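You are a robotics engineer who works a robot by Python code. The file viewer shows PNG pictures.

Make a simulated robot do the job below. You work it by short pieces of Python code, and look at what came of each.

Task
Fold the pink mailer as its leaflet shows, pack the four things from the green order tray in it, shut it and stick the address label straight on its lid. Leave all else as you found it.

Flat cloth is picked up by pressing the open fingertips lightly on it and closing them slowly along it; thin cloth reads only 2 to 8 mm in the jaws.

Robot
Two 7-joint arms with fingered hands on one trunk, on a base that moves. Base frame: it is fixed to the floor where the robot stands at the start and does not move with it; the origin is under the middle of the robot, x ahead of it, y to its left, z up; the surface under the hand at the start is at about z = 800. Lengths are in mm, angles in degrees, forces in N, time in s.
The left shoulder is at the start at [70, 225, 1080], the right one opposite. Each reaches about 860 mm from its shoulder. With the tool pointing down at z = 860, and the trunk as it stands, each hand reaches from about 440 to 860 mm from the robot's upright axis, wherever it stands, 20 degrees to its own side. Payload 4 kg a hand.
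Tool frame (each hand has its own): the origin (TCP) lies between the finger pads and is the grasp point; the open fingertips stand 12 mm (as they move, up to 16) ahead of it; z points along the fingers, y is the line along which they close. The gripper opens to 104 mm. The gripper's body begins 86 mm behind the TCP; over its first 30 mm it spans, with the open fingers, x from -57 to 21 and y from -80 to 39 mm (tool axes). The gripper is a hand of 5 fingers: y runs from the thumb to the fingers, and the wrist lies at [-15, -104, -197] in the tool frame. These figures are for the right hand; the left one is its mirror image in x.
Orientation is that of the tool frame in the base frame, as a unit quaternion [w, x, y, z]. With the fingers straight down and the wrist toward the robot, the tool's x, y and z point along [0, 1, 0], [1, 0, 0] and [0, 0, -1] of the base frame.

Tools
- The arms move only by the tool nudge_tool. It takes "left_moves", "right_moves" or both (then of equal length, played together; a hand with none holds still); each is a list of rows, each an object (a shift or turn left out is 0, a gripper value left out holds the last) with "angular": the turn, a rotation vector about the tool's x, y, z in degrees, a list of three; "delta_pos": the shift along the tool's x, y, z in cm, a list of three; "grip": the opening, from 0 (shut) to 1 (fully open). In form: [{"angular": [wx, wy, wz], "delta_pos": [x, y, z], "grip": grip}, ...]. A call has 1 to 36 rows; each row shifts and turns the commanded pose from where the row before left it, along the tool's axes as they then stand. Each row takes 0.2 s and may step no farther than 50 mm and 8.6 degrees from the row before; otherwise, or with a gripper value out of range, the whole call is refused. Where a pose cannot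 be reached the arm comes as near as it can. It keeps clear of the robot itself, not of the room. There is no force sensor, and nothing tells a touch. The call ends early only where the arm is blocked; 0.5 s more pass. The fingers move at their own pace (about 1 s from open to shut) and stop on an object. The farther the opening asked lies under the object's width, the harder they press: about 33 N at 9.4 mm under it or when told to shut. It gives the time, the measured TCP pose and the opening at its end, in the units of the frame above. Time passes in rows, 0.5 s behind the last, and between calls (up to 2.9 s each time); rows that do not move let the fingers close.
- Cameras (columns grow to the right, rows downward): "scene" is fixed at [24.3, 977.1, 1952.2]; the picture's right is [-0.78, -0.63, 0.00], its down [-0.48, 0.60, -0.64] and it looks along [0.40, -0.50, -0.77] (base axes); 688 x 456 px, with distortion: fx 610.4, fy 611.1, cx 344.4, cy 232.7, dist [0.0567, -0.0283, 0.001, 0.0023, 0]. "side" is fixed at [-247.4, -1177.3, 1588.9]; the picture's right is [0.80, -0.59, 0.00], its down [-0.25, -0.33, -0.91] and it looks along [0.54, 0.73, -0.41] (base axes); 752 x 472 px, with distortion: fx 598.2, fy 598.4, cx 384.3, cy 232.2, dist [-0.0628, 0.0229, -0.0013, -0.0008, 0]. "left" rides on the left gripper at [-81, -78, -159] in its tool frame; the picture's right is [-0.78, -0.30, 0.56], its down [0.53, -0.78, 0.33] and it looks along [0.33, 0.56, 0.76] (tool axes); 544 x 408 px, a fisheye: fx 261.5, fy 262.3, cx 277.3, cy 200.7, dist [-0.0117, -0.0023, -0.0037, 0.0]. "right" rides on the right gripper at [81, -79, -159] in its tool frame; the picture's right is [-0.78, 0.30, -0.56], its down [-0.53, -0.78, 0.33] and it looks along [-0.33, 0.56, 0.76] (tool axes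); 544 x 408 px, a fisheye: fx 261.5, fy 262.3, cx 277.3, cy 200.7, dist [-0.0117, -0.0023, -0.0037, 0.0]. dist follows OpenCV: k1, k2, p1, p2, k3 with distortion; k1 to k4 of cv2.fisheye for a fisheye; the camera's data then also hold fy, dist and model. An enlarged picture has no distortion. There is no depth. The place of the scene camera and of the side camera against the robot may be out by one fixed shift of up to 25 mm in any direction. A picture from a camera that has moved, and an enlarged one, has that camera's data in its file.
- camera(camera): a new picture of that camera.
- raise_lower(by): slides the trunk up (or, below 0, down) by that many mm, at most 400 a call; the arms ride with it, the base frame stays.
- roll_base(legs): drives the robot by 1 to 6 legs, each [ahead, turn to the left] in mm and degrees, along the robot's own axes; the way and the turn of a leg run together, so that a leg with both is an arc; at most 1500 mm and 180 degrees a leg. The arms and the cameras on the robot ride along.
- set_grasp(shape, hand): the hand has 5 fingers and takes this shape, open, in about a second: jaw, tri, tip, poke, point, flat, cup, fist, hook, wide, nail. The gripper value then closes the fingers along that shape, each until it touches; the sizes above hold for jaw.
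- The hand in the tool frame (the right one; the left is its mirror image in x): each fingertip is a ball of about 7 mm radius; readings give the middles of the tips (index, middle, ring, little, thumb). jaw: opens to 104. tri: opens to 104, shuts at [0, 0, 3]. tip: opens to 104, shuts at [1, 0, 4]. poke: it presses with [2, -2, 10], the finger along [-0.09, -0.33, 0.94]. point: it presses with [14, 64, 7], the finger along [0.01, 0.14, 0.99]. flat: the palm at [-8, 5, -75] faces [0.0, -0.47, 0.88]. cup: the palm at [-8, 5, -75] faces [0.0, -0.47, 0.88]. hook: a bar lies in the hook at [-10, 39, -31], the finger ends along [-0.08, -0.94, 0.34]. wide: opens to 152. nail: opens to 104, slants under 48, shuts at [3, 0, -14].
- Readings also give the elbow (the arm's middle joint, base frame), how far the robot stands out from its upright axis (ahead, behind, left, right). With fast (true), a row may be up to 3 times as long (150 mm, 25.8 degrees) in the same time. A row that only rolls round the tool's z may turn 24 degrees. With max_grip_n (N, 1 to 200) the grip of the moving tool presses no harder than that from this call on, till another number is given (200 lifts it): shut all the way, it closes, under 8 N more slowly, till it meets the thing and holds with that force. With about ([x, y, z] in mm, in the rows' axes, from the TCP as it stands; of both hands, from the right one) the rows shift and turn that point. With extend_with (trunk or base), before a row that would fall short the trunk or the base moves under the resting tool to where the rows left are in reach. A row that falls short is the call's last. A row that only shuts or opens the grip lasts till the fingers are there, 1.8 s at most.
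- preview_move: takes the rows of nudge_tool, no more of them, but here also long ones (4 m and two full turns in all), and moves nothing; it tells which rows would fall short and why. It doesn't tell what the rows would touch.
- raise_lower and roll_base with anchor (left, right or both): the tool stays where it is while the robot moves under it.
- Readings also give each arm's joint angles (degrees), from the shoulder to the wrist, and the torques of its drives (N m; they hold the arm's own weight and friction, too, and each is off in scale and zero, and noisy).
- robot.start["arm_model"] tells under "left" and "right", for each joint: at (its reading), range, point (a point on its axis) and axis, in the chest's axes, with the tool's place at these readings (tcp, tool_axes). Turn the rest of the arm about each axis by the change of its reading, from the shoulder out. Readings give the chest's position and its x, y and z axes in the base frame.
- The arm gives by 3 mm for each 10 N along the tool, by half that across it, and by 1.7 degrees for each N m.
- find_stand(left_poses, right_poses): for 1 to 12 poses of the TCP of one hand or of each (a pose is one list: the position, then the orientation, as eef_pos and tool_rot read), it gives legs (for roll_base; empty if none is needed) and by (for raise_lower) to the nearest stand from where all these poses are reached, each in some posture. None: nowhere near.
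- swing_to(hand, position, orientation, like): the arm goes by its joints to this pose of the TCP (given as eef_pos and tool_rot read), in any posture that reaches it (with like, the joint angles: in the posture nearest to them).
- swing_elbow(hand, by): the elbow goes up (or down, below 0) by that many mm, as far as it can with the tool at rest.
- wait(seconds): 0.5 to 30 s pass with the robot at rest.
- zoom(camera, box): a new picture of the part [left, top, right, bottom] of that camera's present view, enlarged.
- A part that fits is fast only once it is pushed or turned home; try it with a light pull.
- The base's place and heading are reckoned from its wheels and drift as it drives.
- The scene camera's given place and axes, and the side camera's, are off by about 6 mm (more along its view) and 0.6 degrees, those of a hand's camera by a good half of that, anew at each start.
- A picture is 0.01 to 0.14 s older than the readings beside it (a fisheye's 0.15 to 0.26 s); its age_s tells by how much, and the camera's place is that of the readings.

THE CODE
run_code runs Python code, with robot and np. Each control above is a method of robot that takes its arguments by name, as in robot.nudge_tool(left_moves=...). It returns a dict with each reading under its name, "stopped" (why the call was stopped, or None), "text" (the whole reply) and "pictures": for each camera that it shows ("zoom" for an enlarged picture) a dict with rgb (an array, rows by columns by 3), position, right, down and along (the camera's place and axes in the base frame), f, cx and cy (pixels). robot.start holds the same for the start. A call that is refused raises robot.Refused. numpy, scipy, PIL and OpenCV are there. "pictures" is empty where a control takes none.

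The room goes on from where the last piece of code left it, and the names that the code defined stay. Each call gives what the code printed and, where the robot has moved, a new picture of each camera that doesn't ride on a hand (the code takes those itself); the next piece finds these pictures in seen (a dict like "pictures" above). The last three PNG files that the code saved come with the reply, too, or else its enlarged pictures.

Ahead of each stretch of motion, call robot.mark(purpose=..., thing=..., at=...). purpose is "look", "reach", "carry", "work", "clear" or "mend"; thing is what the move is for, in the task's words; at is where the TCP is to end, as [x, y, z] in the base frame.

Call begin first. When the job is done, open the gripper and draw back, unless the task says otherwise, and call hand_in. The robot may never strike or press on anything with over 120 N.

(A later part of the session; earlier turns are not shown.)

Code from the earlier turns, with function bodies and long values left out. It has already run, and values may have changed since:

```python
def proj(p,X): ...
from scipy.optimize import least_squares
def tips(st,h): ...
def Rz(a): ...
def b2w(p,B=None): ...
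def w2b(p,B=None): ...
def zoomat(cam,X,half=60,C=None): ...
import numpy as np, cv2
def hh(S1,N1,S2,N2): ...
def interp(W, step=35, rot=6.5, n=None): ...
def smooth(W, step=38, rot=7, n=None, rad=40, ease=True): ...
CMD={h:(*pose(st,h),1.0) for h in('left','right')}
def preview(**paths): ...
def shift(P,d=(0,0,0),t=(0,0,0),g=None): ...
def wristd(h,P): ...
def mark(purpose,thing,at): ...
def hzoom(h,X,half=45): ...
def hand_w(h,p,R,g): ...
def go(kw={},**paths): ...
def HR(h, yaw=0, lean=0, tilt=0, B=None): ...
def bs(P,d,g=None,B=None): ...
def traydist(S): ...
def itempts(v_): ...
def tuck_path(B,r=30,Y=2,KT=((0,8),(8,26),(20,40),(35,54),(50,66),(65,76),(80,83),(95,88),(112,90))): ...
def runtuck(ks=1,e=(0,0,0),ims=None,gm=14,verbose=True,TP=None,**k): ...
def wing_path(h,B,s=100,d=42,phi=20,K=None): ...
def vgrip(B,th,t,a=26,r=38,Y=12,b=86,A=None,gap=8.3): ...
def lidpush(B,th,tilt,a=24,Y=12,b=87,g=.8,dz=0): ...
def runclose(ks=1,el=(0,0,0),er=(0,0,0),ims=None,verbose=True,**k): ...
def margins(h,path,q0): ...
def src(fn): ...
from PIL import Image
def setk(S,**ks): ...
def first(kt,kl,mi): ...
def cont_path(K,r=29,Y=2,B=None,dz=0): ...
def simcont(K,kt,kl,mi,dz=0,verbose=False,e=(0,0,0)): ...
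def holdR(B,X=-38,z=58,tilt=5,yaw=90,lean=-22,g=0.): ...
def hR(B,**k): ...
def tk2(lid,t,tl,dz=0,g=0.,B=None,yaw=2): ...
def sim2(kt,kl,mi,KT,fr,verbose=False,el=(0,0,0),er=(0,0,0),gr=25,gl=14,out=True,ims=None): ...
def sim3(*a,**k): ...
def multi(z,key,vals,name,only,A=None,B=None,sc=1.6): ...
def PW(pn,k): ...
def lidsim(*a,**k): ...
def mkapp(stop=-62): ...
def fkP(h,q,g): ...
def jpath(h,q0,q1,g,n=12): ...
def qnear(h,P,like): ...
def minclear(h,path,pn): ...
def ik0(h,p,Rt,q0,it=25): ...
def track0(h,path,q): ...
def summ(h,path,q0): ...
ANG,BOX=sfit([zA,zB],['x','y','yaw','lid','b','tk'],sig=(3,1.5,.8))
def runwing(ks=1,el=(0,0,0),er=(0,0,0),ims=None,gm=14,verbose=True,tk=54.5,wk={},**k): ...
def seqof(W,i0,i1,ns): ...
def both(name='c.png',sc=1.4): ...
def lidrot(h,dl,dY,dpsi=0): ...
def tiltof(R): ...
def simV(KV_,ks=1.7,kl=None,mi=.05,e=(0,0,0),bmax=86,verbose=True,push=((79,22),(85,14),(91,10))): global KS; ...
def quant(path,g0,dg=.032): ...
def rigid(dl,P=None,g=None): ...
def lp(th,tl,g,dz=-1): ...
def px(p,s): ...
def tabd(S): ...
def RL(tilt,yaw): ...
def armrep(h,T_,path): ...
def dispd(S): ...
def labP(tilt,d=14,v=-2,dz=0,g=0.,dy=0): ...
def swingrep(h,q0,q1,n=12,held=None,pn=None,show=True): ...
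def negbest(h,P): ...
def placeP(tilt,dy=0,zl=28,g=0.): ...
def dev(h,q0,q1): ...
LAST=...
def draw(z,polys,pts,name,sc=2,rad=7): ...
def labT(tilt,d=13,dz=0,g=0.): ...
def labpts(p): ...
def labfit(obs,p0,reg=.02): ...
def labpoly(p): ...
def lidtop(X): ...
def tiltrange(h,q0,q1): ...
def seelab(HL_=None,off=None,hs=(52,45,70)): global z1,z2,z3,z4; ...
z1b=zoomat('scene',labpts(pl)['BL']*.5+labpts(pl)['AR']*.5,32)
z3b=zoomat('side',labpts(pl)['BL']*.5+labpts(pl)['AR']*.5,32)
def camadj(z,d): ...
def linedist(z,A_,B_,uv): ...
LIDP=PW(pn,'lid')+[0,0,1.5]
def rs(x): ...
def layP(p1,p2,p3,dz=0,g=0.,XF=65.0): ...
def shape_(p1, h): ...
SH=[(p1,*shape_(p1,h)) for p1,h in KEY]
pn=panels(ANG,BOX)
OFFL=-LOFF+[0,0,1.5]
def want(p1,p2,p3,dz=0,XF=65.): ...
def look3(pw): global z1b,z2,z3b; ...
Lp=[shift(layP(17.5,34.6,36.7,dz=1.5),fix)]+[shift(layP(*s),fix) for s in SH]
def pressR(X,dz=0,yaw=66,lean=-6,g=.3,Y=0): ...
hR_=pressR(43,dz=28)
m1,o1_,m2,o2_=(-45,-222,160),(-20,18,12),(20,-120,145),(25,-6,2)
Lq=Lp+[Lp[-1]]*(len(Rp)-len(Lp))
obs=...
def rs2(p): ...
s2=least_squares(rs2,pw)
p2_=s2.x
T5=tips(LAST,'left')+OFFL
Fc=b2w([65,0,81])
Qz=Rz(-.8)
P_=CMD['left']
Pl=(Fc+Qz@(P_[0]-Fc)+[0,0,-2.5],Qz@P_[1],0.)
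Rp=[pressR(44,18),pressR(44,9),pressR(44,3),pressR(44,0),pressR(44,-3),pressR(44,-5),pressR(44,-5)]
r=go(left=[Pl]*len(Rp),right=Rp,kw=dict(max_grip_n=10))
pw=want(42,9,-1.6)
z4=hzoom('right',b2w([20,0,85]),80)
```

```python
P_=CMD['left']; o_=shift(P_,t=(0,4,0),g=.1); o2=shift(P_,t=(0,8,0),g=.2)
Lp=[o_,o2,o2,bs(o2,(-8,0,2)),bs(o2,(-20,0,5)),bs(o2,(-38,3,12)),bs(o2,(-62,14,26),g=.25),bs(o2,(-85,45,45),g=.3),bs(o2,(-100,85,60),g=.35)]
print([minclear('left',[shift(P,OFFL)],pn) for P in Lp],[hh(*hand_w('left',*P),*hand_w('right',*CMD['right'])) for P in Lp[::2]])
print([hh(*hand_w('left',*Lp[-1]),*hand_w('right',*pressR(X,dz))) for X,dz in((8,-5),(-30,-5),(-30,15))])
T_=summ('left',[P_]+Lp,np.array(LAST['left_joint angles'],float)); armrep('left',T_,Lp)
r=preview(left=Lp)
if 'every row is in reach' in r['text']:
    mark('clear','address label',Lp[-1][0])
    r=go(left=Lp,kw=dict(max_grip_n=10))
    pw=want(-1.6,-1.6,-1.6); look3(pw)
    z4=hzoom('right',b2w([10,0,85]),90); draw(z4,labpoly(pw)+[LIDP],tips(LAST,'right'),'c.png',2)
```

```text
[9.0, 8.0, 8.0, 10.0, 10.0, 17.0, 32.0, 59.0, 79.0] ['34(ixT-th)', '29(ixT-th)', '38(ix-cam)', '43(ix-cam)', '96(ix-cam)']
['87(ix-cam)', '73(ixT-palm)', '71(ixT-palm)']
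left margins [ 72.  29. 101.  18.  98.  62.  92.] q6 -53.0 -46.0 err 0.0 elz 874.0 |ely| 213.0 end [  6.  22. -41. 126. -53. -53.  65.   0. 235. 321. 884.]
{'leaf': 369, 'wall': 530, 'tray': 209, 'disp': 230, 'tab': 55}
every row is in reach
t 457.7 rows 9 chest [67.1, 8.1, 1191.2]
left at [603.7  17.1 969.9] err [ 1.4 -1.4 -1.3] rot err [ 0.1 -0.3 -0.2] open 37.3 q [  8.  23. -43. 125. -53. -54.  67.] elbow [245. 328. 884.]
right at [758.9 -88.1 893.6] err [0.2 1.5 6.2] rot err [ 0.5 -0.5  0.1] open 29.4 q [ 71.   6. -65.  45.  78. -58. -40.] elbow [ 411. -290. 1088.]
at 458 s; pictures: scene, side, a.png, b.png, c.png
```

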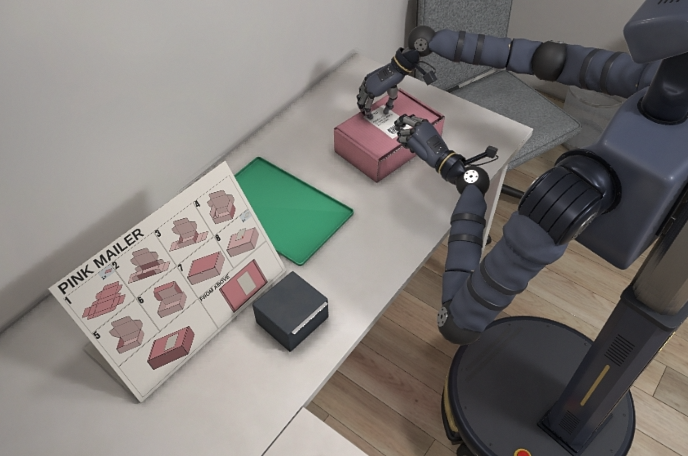

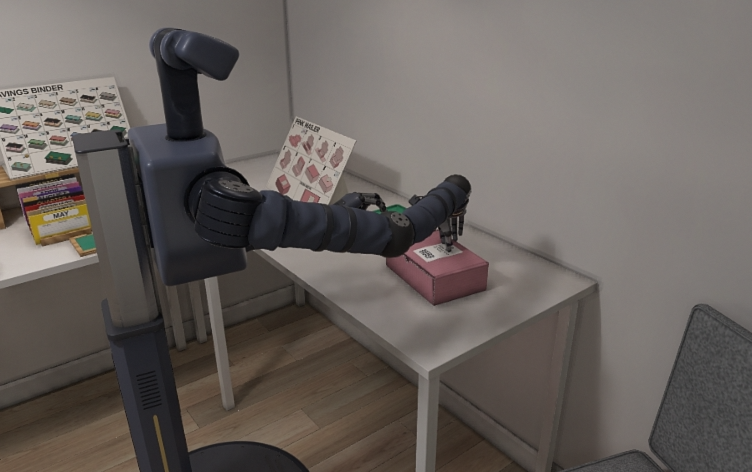

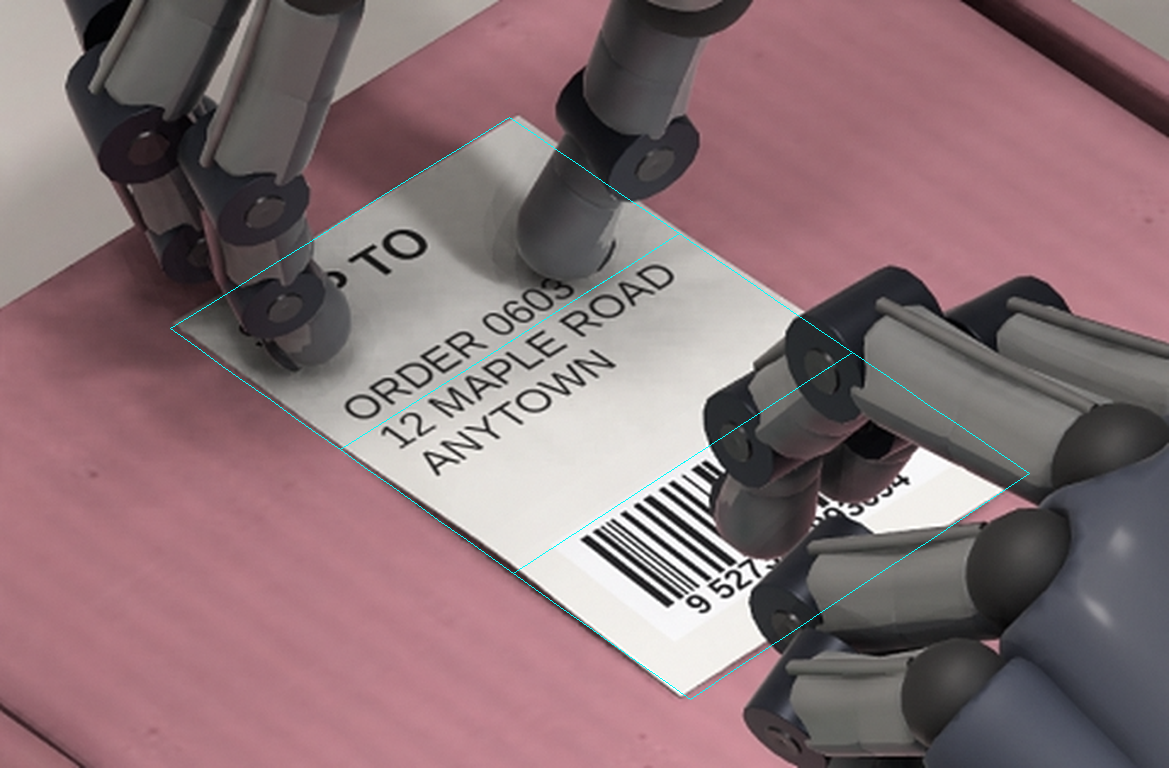

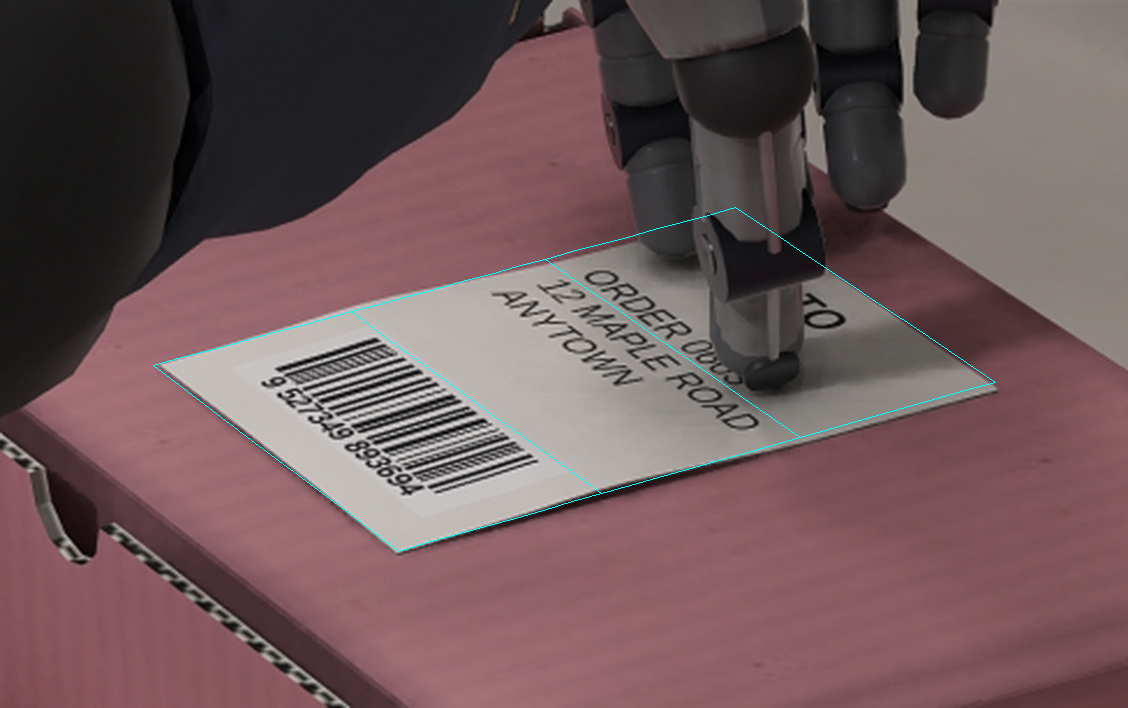

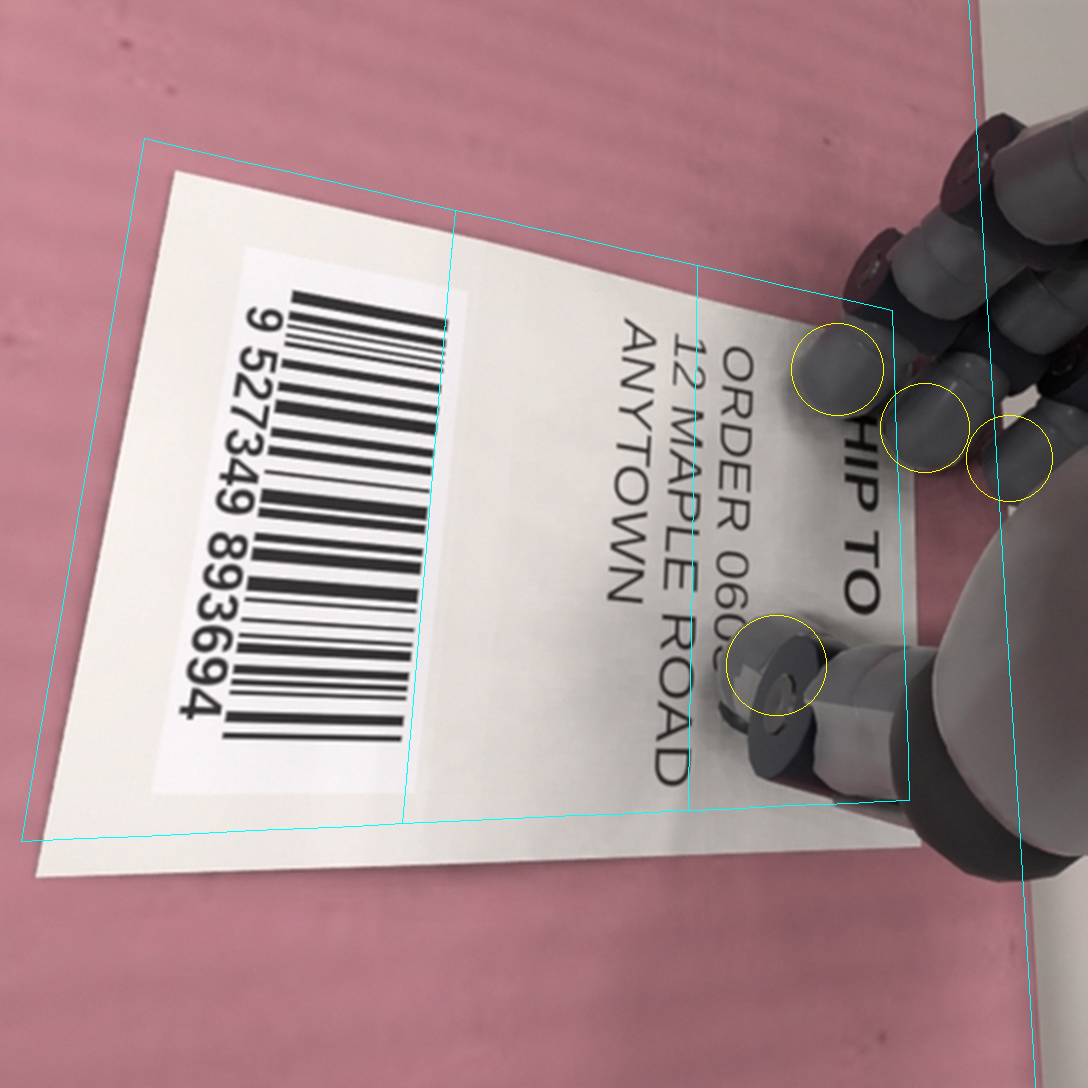

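```python
def pr(X,dz,yaw,lean): return pressR(X,dz,yaw=yaw,lean=lean)
Rp=[pr(44,2,66,-6),pr(40,11,67,-5),pr(26,15,70,-4),pr(11,11,73,-3),pr(6,4,74,-3),pr(6,0,74,-3),pr(6,-3,74,-3),pr(6,-5.5,74,-3),pr(6,-5.5,74,-3),pr(6,-5.5,74,-3),pr(6,-5.5,74,-3)]
Rq=[pr(6,2,74,-3),pr(2,11,75,-2),pr(-13,15,76,-1),pr(-28,11,78,0),pr(-33,4,78,0),pr(-33,0,78,0),pr(-33,-3,78,0),pr(-33,-6,78,0),pr(-33,-6,78,0),pr(-33,-6,78,0),pr(-33,-6,78,0)]
print(max(wristd('right',P) for P in Rp+Rq),hh(*hand_w('left',*CMD['left']),*hand_w('right',*Rq[-1])))
r=preview(right=Rp+Rq)
if 'every row is in reach' in r['text']:
    mark('work','address label',Rq[-1][0])
    r=go(right=Rp,kw=dict(max_grip_n=10)); print([np.r_[w2b(t)[:2],t[2]-lidtop(w2b(t)[0])].round(1) for t in tips(LAST,'right')])
    zs=zoomat('side',b2w([8,0,82]),30); Image.fromarray(zs['rgb']).resize((1128,708),Image.LANCZOS).save('a.png')
    r=go(right=Rq,kw=dict(max_grip_n=10)); print([np.r_[w2b(t)[:2],t[2]-lidtop(w2b(t)[0])].round(1) for t in tips(LAST,'right')])
    zs=zoomat('side',b2w([8,0,82]),30); Image.fromarray(zs['rgb']).resize((1128,708),Image.LANCZOS).save('b.png')
    zs=zoomat('scene',b2w([8,0,82]),34); draw(zs,labpoly(pw),[],'c.png',1.7)
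```

```text
607.7761590222907 76(ixT-ix)
every row is in reach
t 460.4 rows 11 chest [67.5, 8.1, 1191.2]
left at [604.   16.7 969.8] err [ 1.7 -1.8 -1.4] rot err [ 0.1 -0.3 -0.2] open 37.3 q [  8.  23. -43. 125. -53. -54.  67.] elbow [245. 328. 884.]
right at [720.9 -83.2 889.7] err [-0.3  1.1  3.9] rot err [ 0.4 -0.5 -0.1] open 31.5 q [ 68.  10. -63.  53.  82. -63. -44.] elbow [ 398. -310. 1077.]
[array([ 5.8, 23.2,  4.9]), array([22.6, 18. ,  5.4]), array([37.6, 16.2,  8.2]), array([52. , 13.4, 22.9]), array([ -0.9, -18.4,   6.9])]
t 463.1 rows 11 chest [66.4, 8.1, 1190.2]
left at [603.8  16.6 969.8] err [ 1.5 -1.9 -1.4] rot err [ 0.1 -0.3 -0.2] open 37.3 q [  8.  24. -44. 125. -54. -55.  68.] elbow [247. 326. 887.]
right at [683.1 -77.7 890.2] err [0.3 1.2 6. ] rot err [ 0.3 -0.2  0. ] open 31.4 q [ 66.  14. -64.  62.  84. -66. -42.] elbow [ 391. -331. 1067.]
[array([-34.2,  23.3,   6.7]), array([-17. ,  19.3,   6.3]), array([-1.8, 18.5,  8.3]), array([13.6, 16.6, 22. ]), array([-37.7, -22.7,   7.7])]
at 463 s; pictures: scene, side, a.png, b.png, c.png
```

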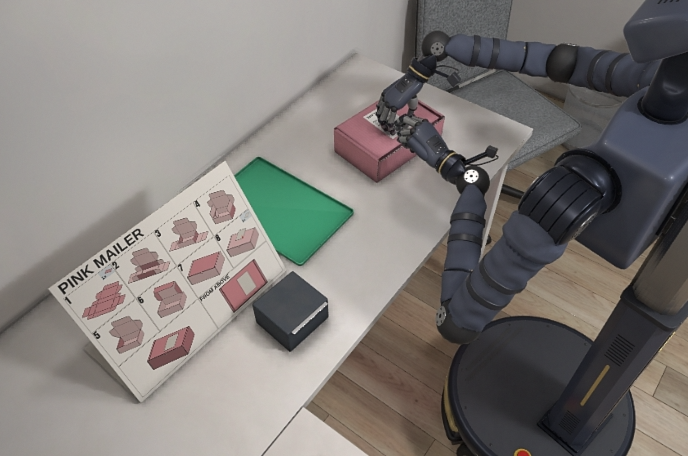

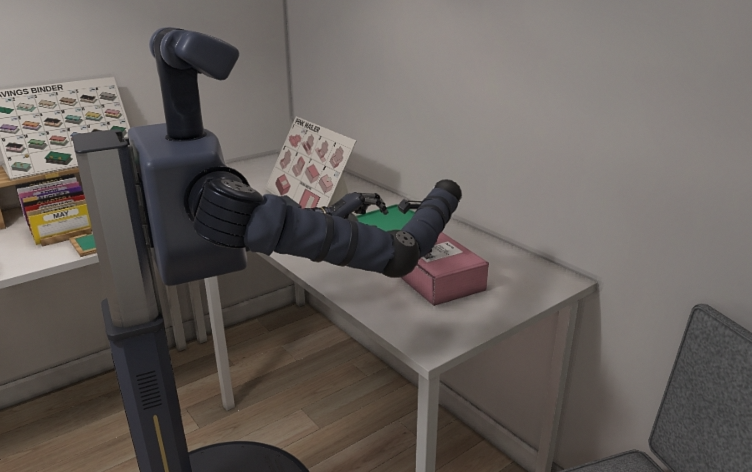

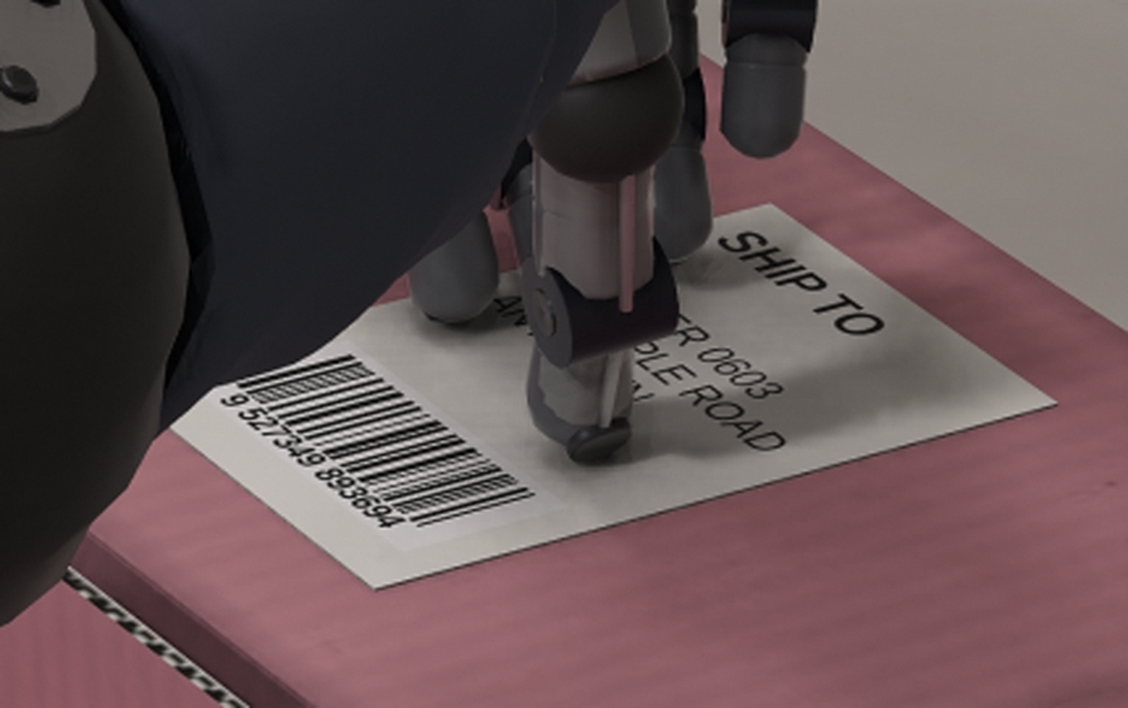

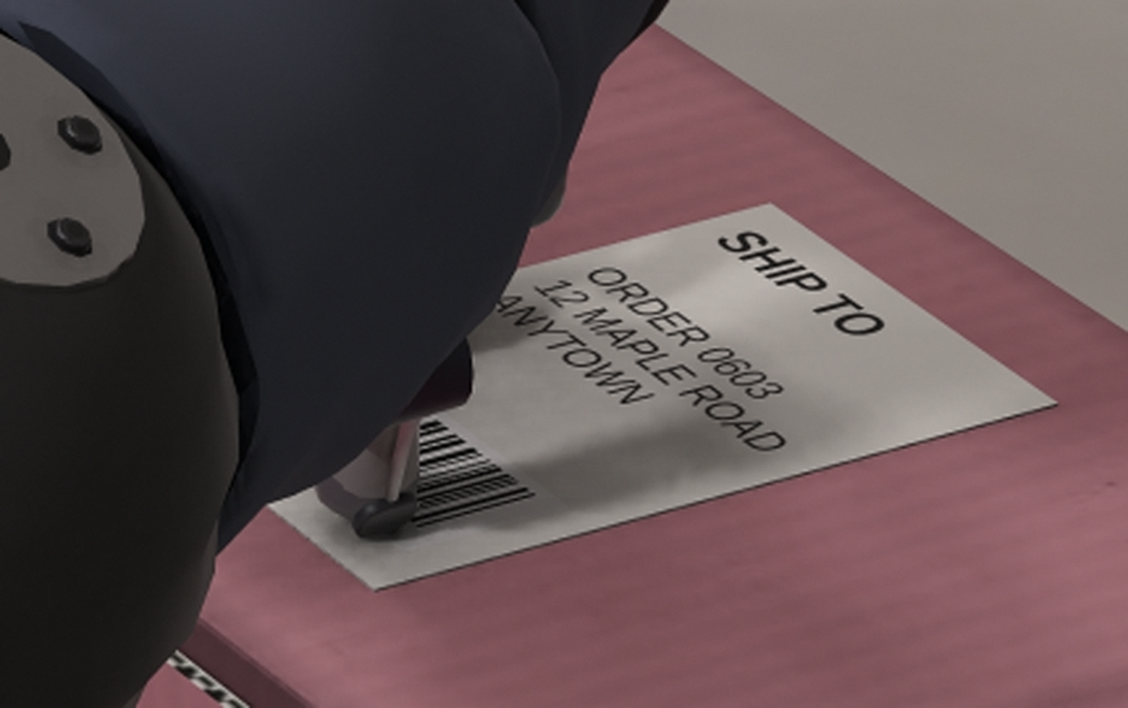

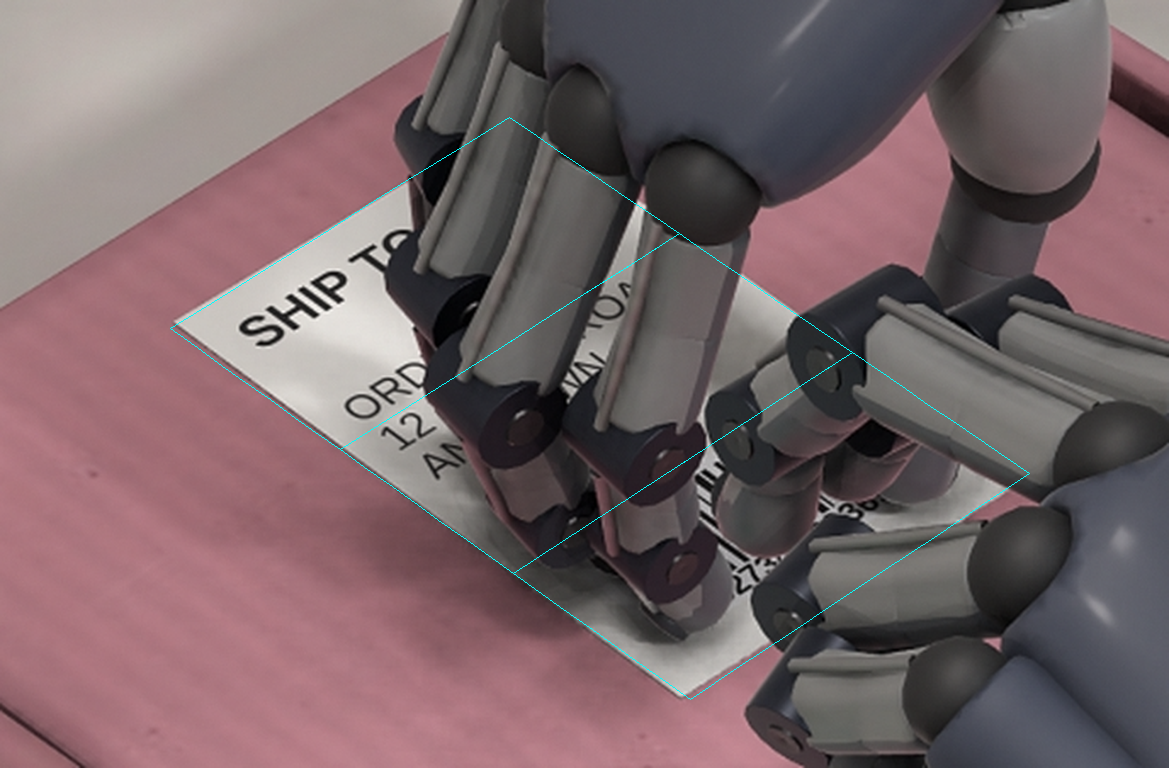

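```python
P_=CMD['right']; endR=(np.array([540,-310,1010.]),HR('right',35,0,0,BOX),.9)
Rp=[pr(-33,2,78,0),pr(-33,14,78,0)]+smooth([pr(-33,14,78,0),bs(pr(-33,60,76,0),(-10,-15,0),g=.4),endR],step=40,rot=8,rad=50)
endL=(np.array([600,150,1000.]),RL(35,-14),.9)
Lp=[CMD['left']]*2+interp([CMD['left'],endL],n=len(Rp)-2)
T_=summ('right',[P_]+Rp,np.array(LAST['right_joint angles'],float)); T_=summ('left',[CMD['left']]+Lp,np.array(LAST['left_joint angles'],float)); armrep('left',T_,Lp)
print([minclear('right',[P],pn) for P in Rp],[minclear('left',[P],pn) for P in Lp],[hh(*hand_w('left',*a),*hand_w('right',*b)) for a,b in zip(Lp,Rp)][:5],min(traydist(hand_w('left',*P)[0]) for P in Lp))
r=preview(left=Lp,right=Rp)
if 'every row is in reach' in r['text']:
    mark('clear','pink mailer',endR[0])
    r=go(left=Lp,right=Rp,kw=dict(max_grip_n=12))
    zf1=zoomat('scene',b2w([5,0,65]),62); draw(zf1,[],[],'a.png',2)
    zf2=zoomat('side',b2w([5,0,55]),62); draw(zf2,[],[],'b.png',1.8)
    Image.fromarray(robot.camera(camera='right')['pictures']['right']['rgb']).resize((1088,816),Image.LANCZOS).save('c.png')
```

```text
right margins [101.  36.  82.  30.  79.  45. 130.] q6 -70.0 -66.0 err 0.0 elz 1068.0 |ely| 338.0 end [  63.   64.  -54.  114.   78.  -69.   10.    0.  202. -534. 1128.]
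left margins [ 74.  47. 104.   4. 111.  51. 105.] q6 -64.0 -55.0 err 0.0 elz 888.0 |ely| 321.0 end [  13.   56.  -25.  140.    4.  -63.   56.    0.  273.  475. 1008.]
{'leaf': 355, 'wall': 584, 'tray': 259, 'disp': 177, 'tab': 138}
[1.0, 13.0, 30.0, 54.0, 69.0, 76.0, 85.0, 92.0, 102.0, 121.0, 138.0, 146.0] [76.0, 76.0, 80.0, 84.0, 89.0, 95.0, 102.0, 111.0, 122.0, 133.0, 145.0, 158.0] ['74(ixT-ix)', '72(ixT-ix)', '80(ixT-ix)', '99(ixT-ix)', '130(ixT-ix)'] 137
every row is in reach
t 466.6 rows 12 chest [67.3, 8.5, 1188.5]
left at [ 599.7  150.  1000.2] err [-0.3  0.   0.2] rot err [-0.1  0.  -0.3] open 91.7 q [ 13.  56. -25. 140.   4. -63.  56.] elbow [ 273.  477. 1010.]
right at [ 540.2 -310.8 1010.3] err [ 0.2 -0.8  0.3] rot err [-0.2 -0.3 -0. ] open 94.6 q [ 62.  64. -53. 114.  77. -69.  10.] elbow [ 201. -531. 1128.]
at 467 s; pictures: scene, side, a.png, b.png, c.png
```

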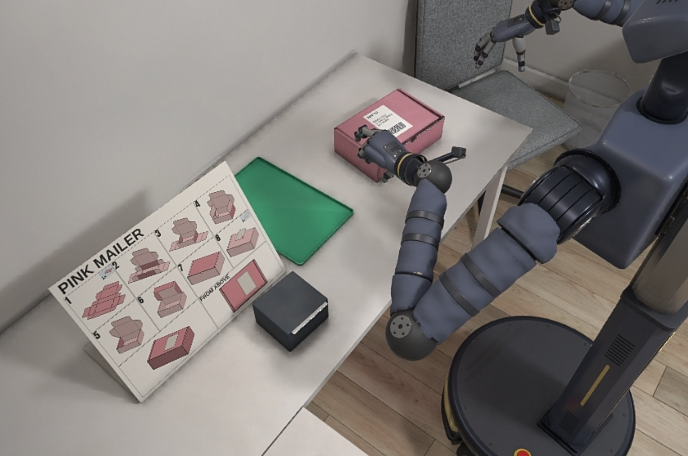

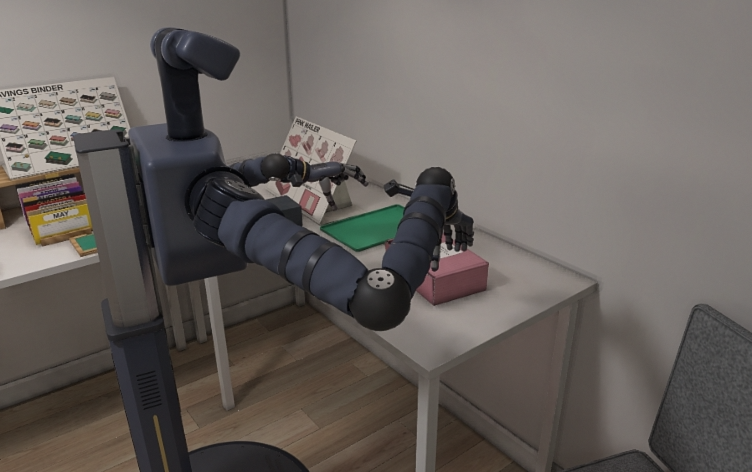

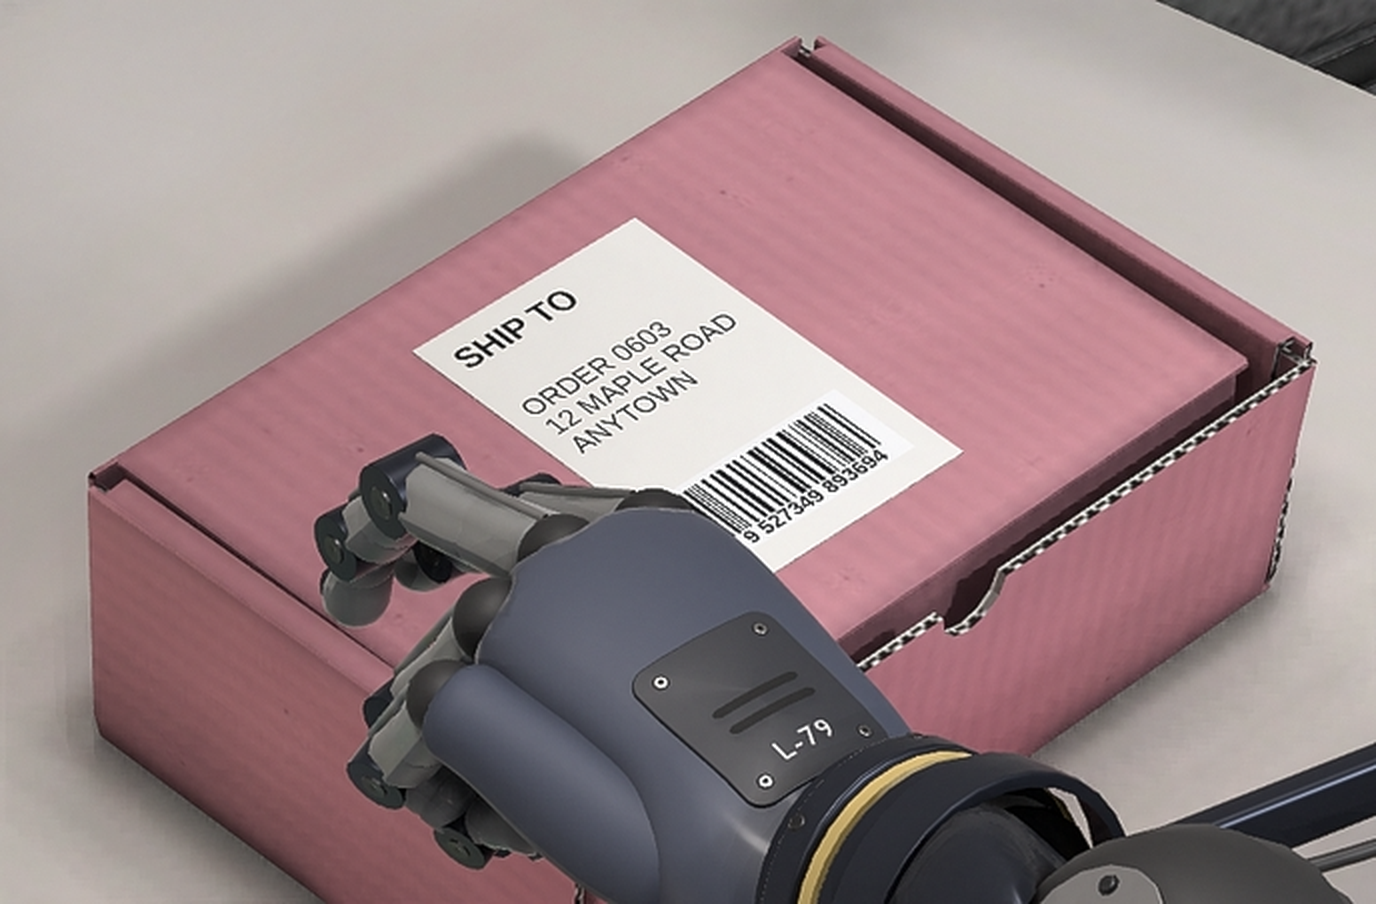

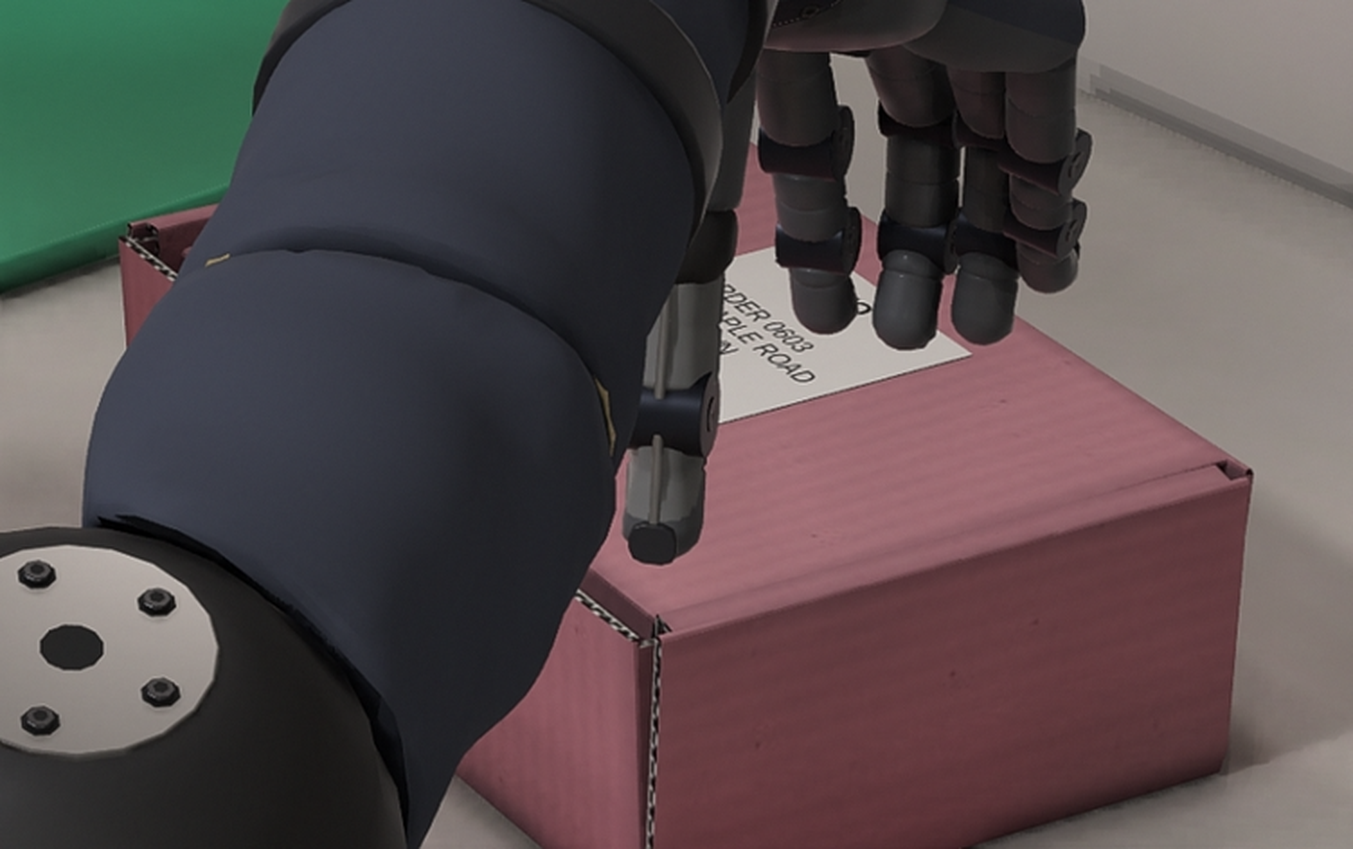

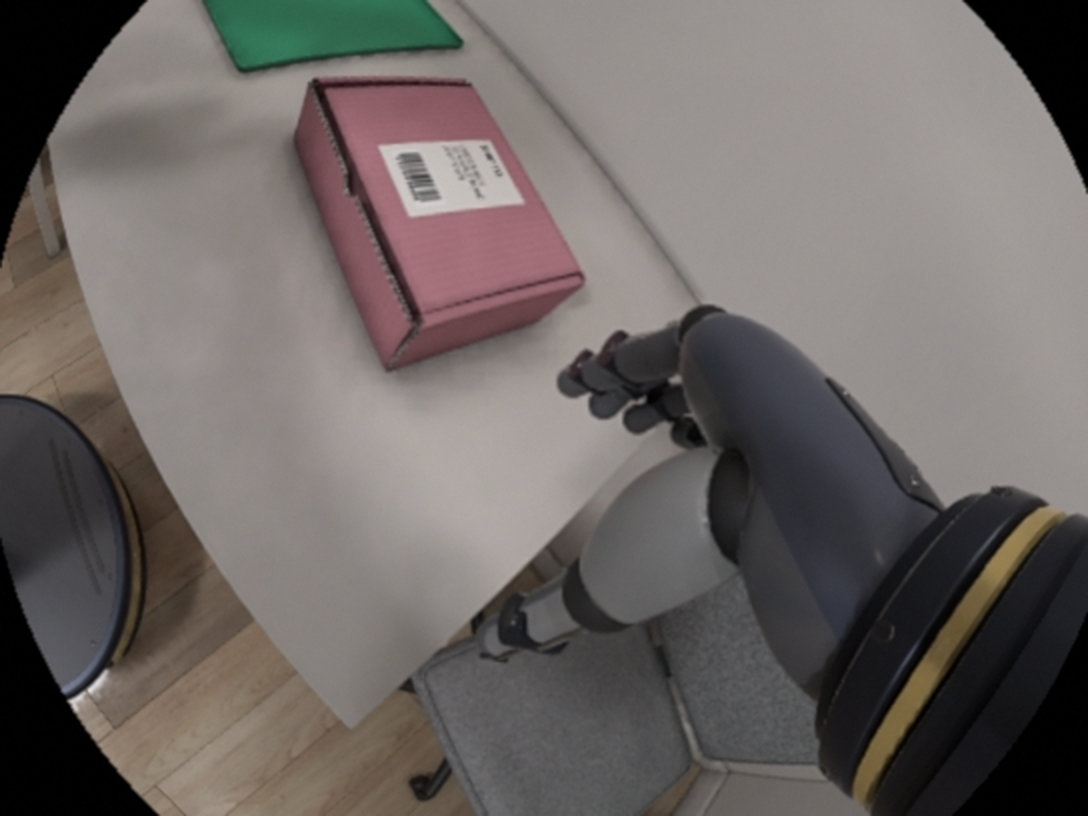

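```python
from PIL import Image
r1 = robot.camera(camera="scene")
r2 = robot.camera(camera="side")
Image.fromarray(r1["pictures"]["scene"]["rgb"]).save("final_scene.png")
Image.fromarray(r2["pictures"]["side"]["rgb"]).save("final_side.png")
p = r1["pictures"]["scene"]
d = np.array([715,-84,850.0]) - np.array(p["position"])
u = p["cx"] + p["f"]*d@np.array(p["right"])/(d@np.array(p["along"]))
v = p["cy"] + p["f"]*d@np.array(p["down"])/(d@np.array(p["along"]))
print(u, v)
z = robot.zoom(camera="scene", box=[int(u-75), int(v-50), int(u+75), int(v+50)])
Image.fromarray(z["pictures"]["zoom"]["rgb"]).save("final_zoom.png")
print(r2["text"][:1500])
```

```text
391.98833856903593 136.65632451985363
taken
at 467 s; pictures: final_scene.png, final_side.png, final_zoom.png
```

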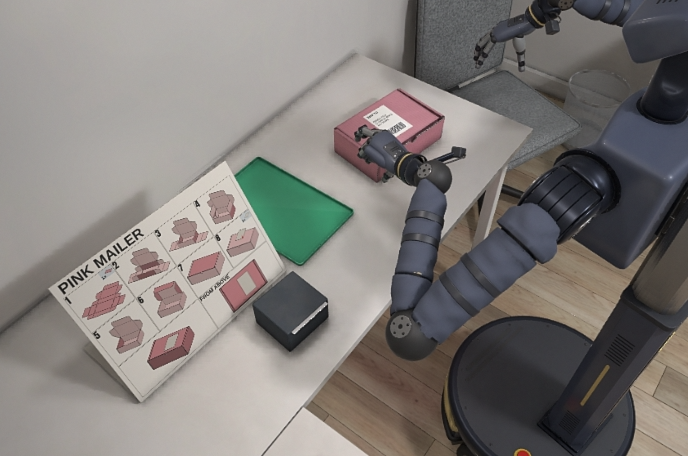

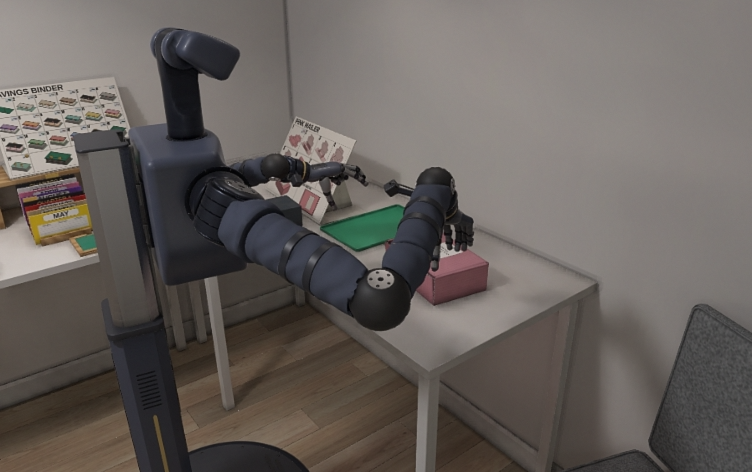

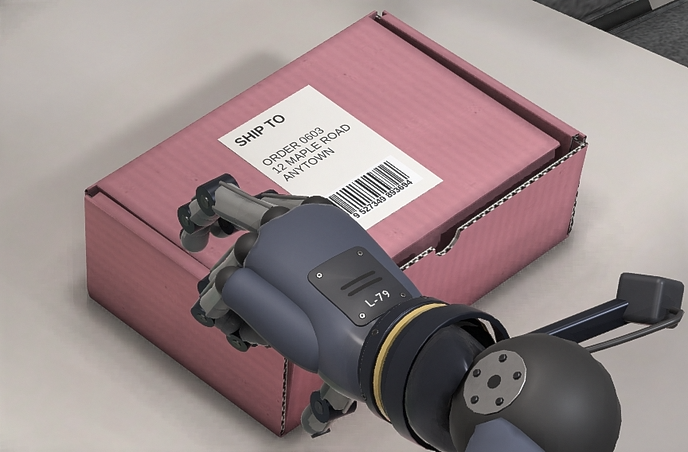

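Request:
hand_in()

```text
Handed in.
```

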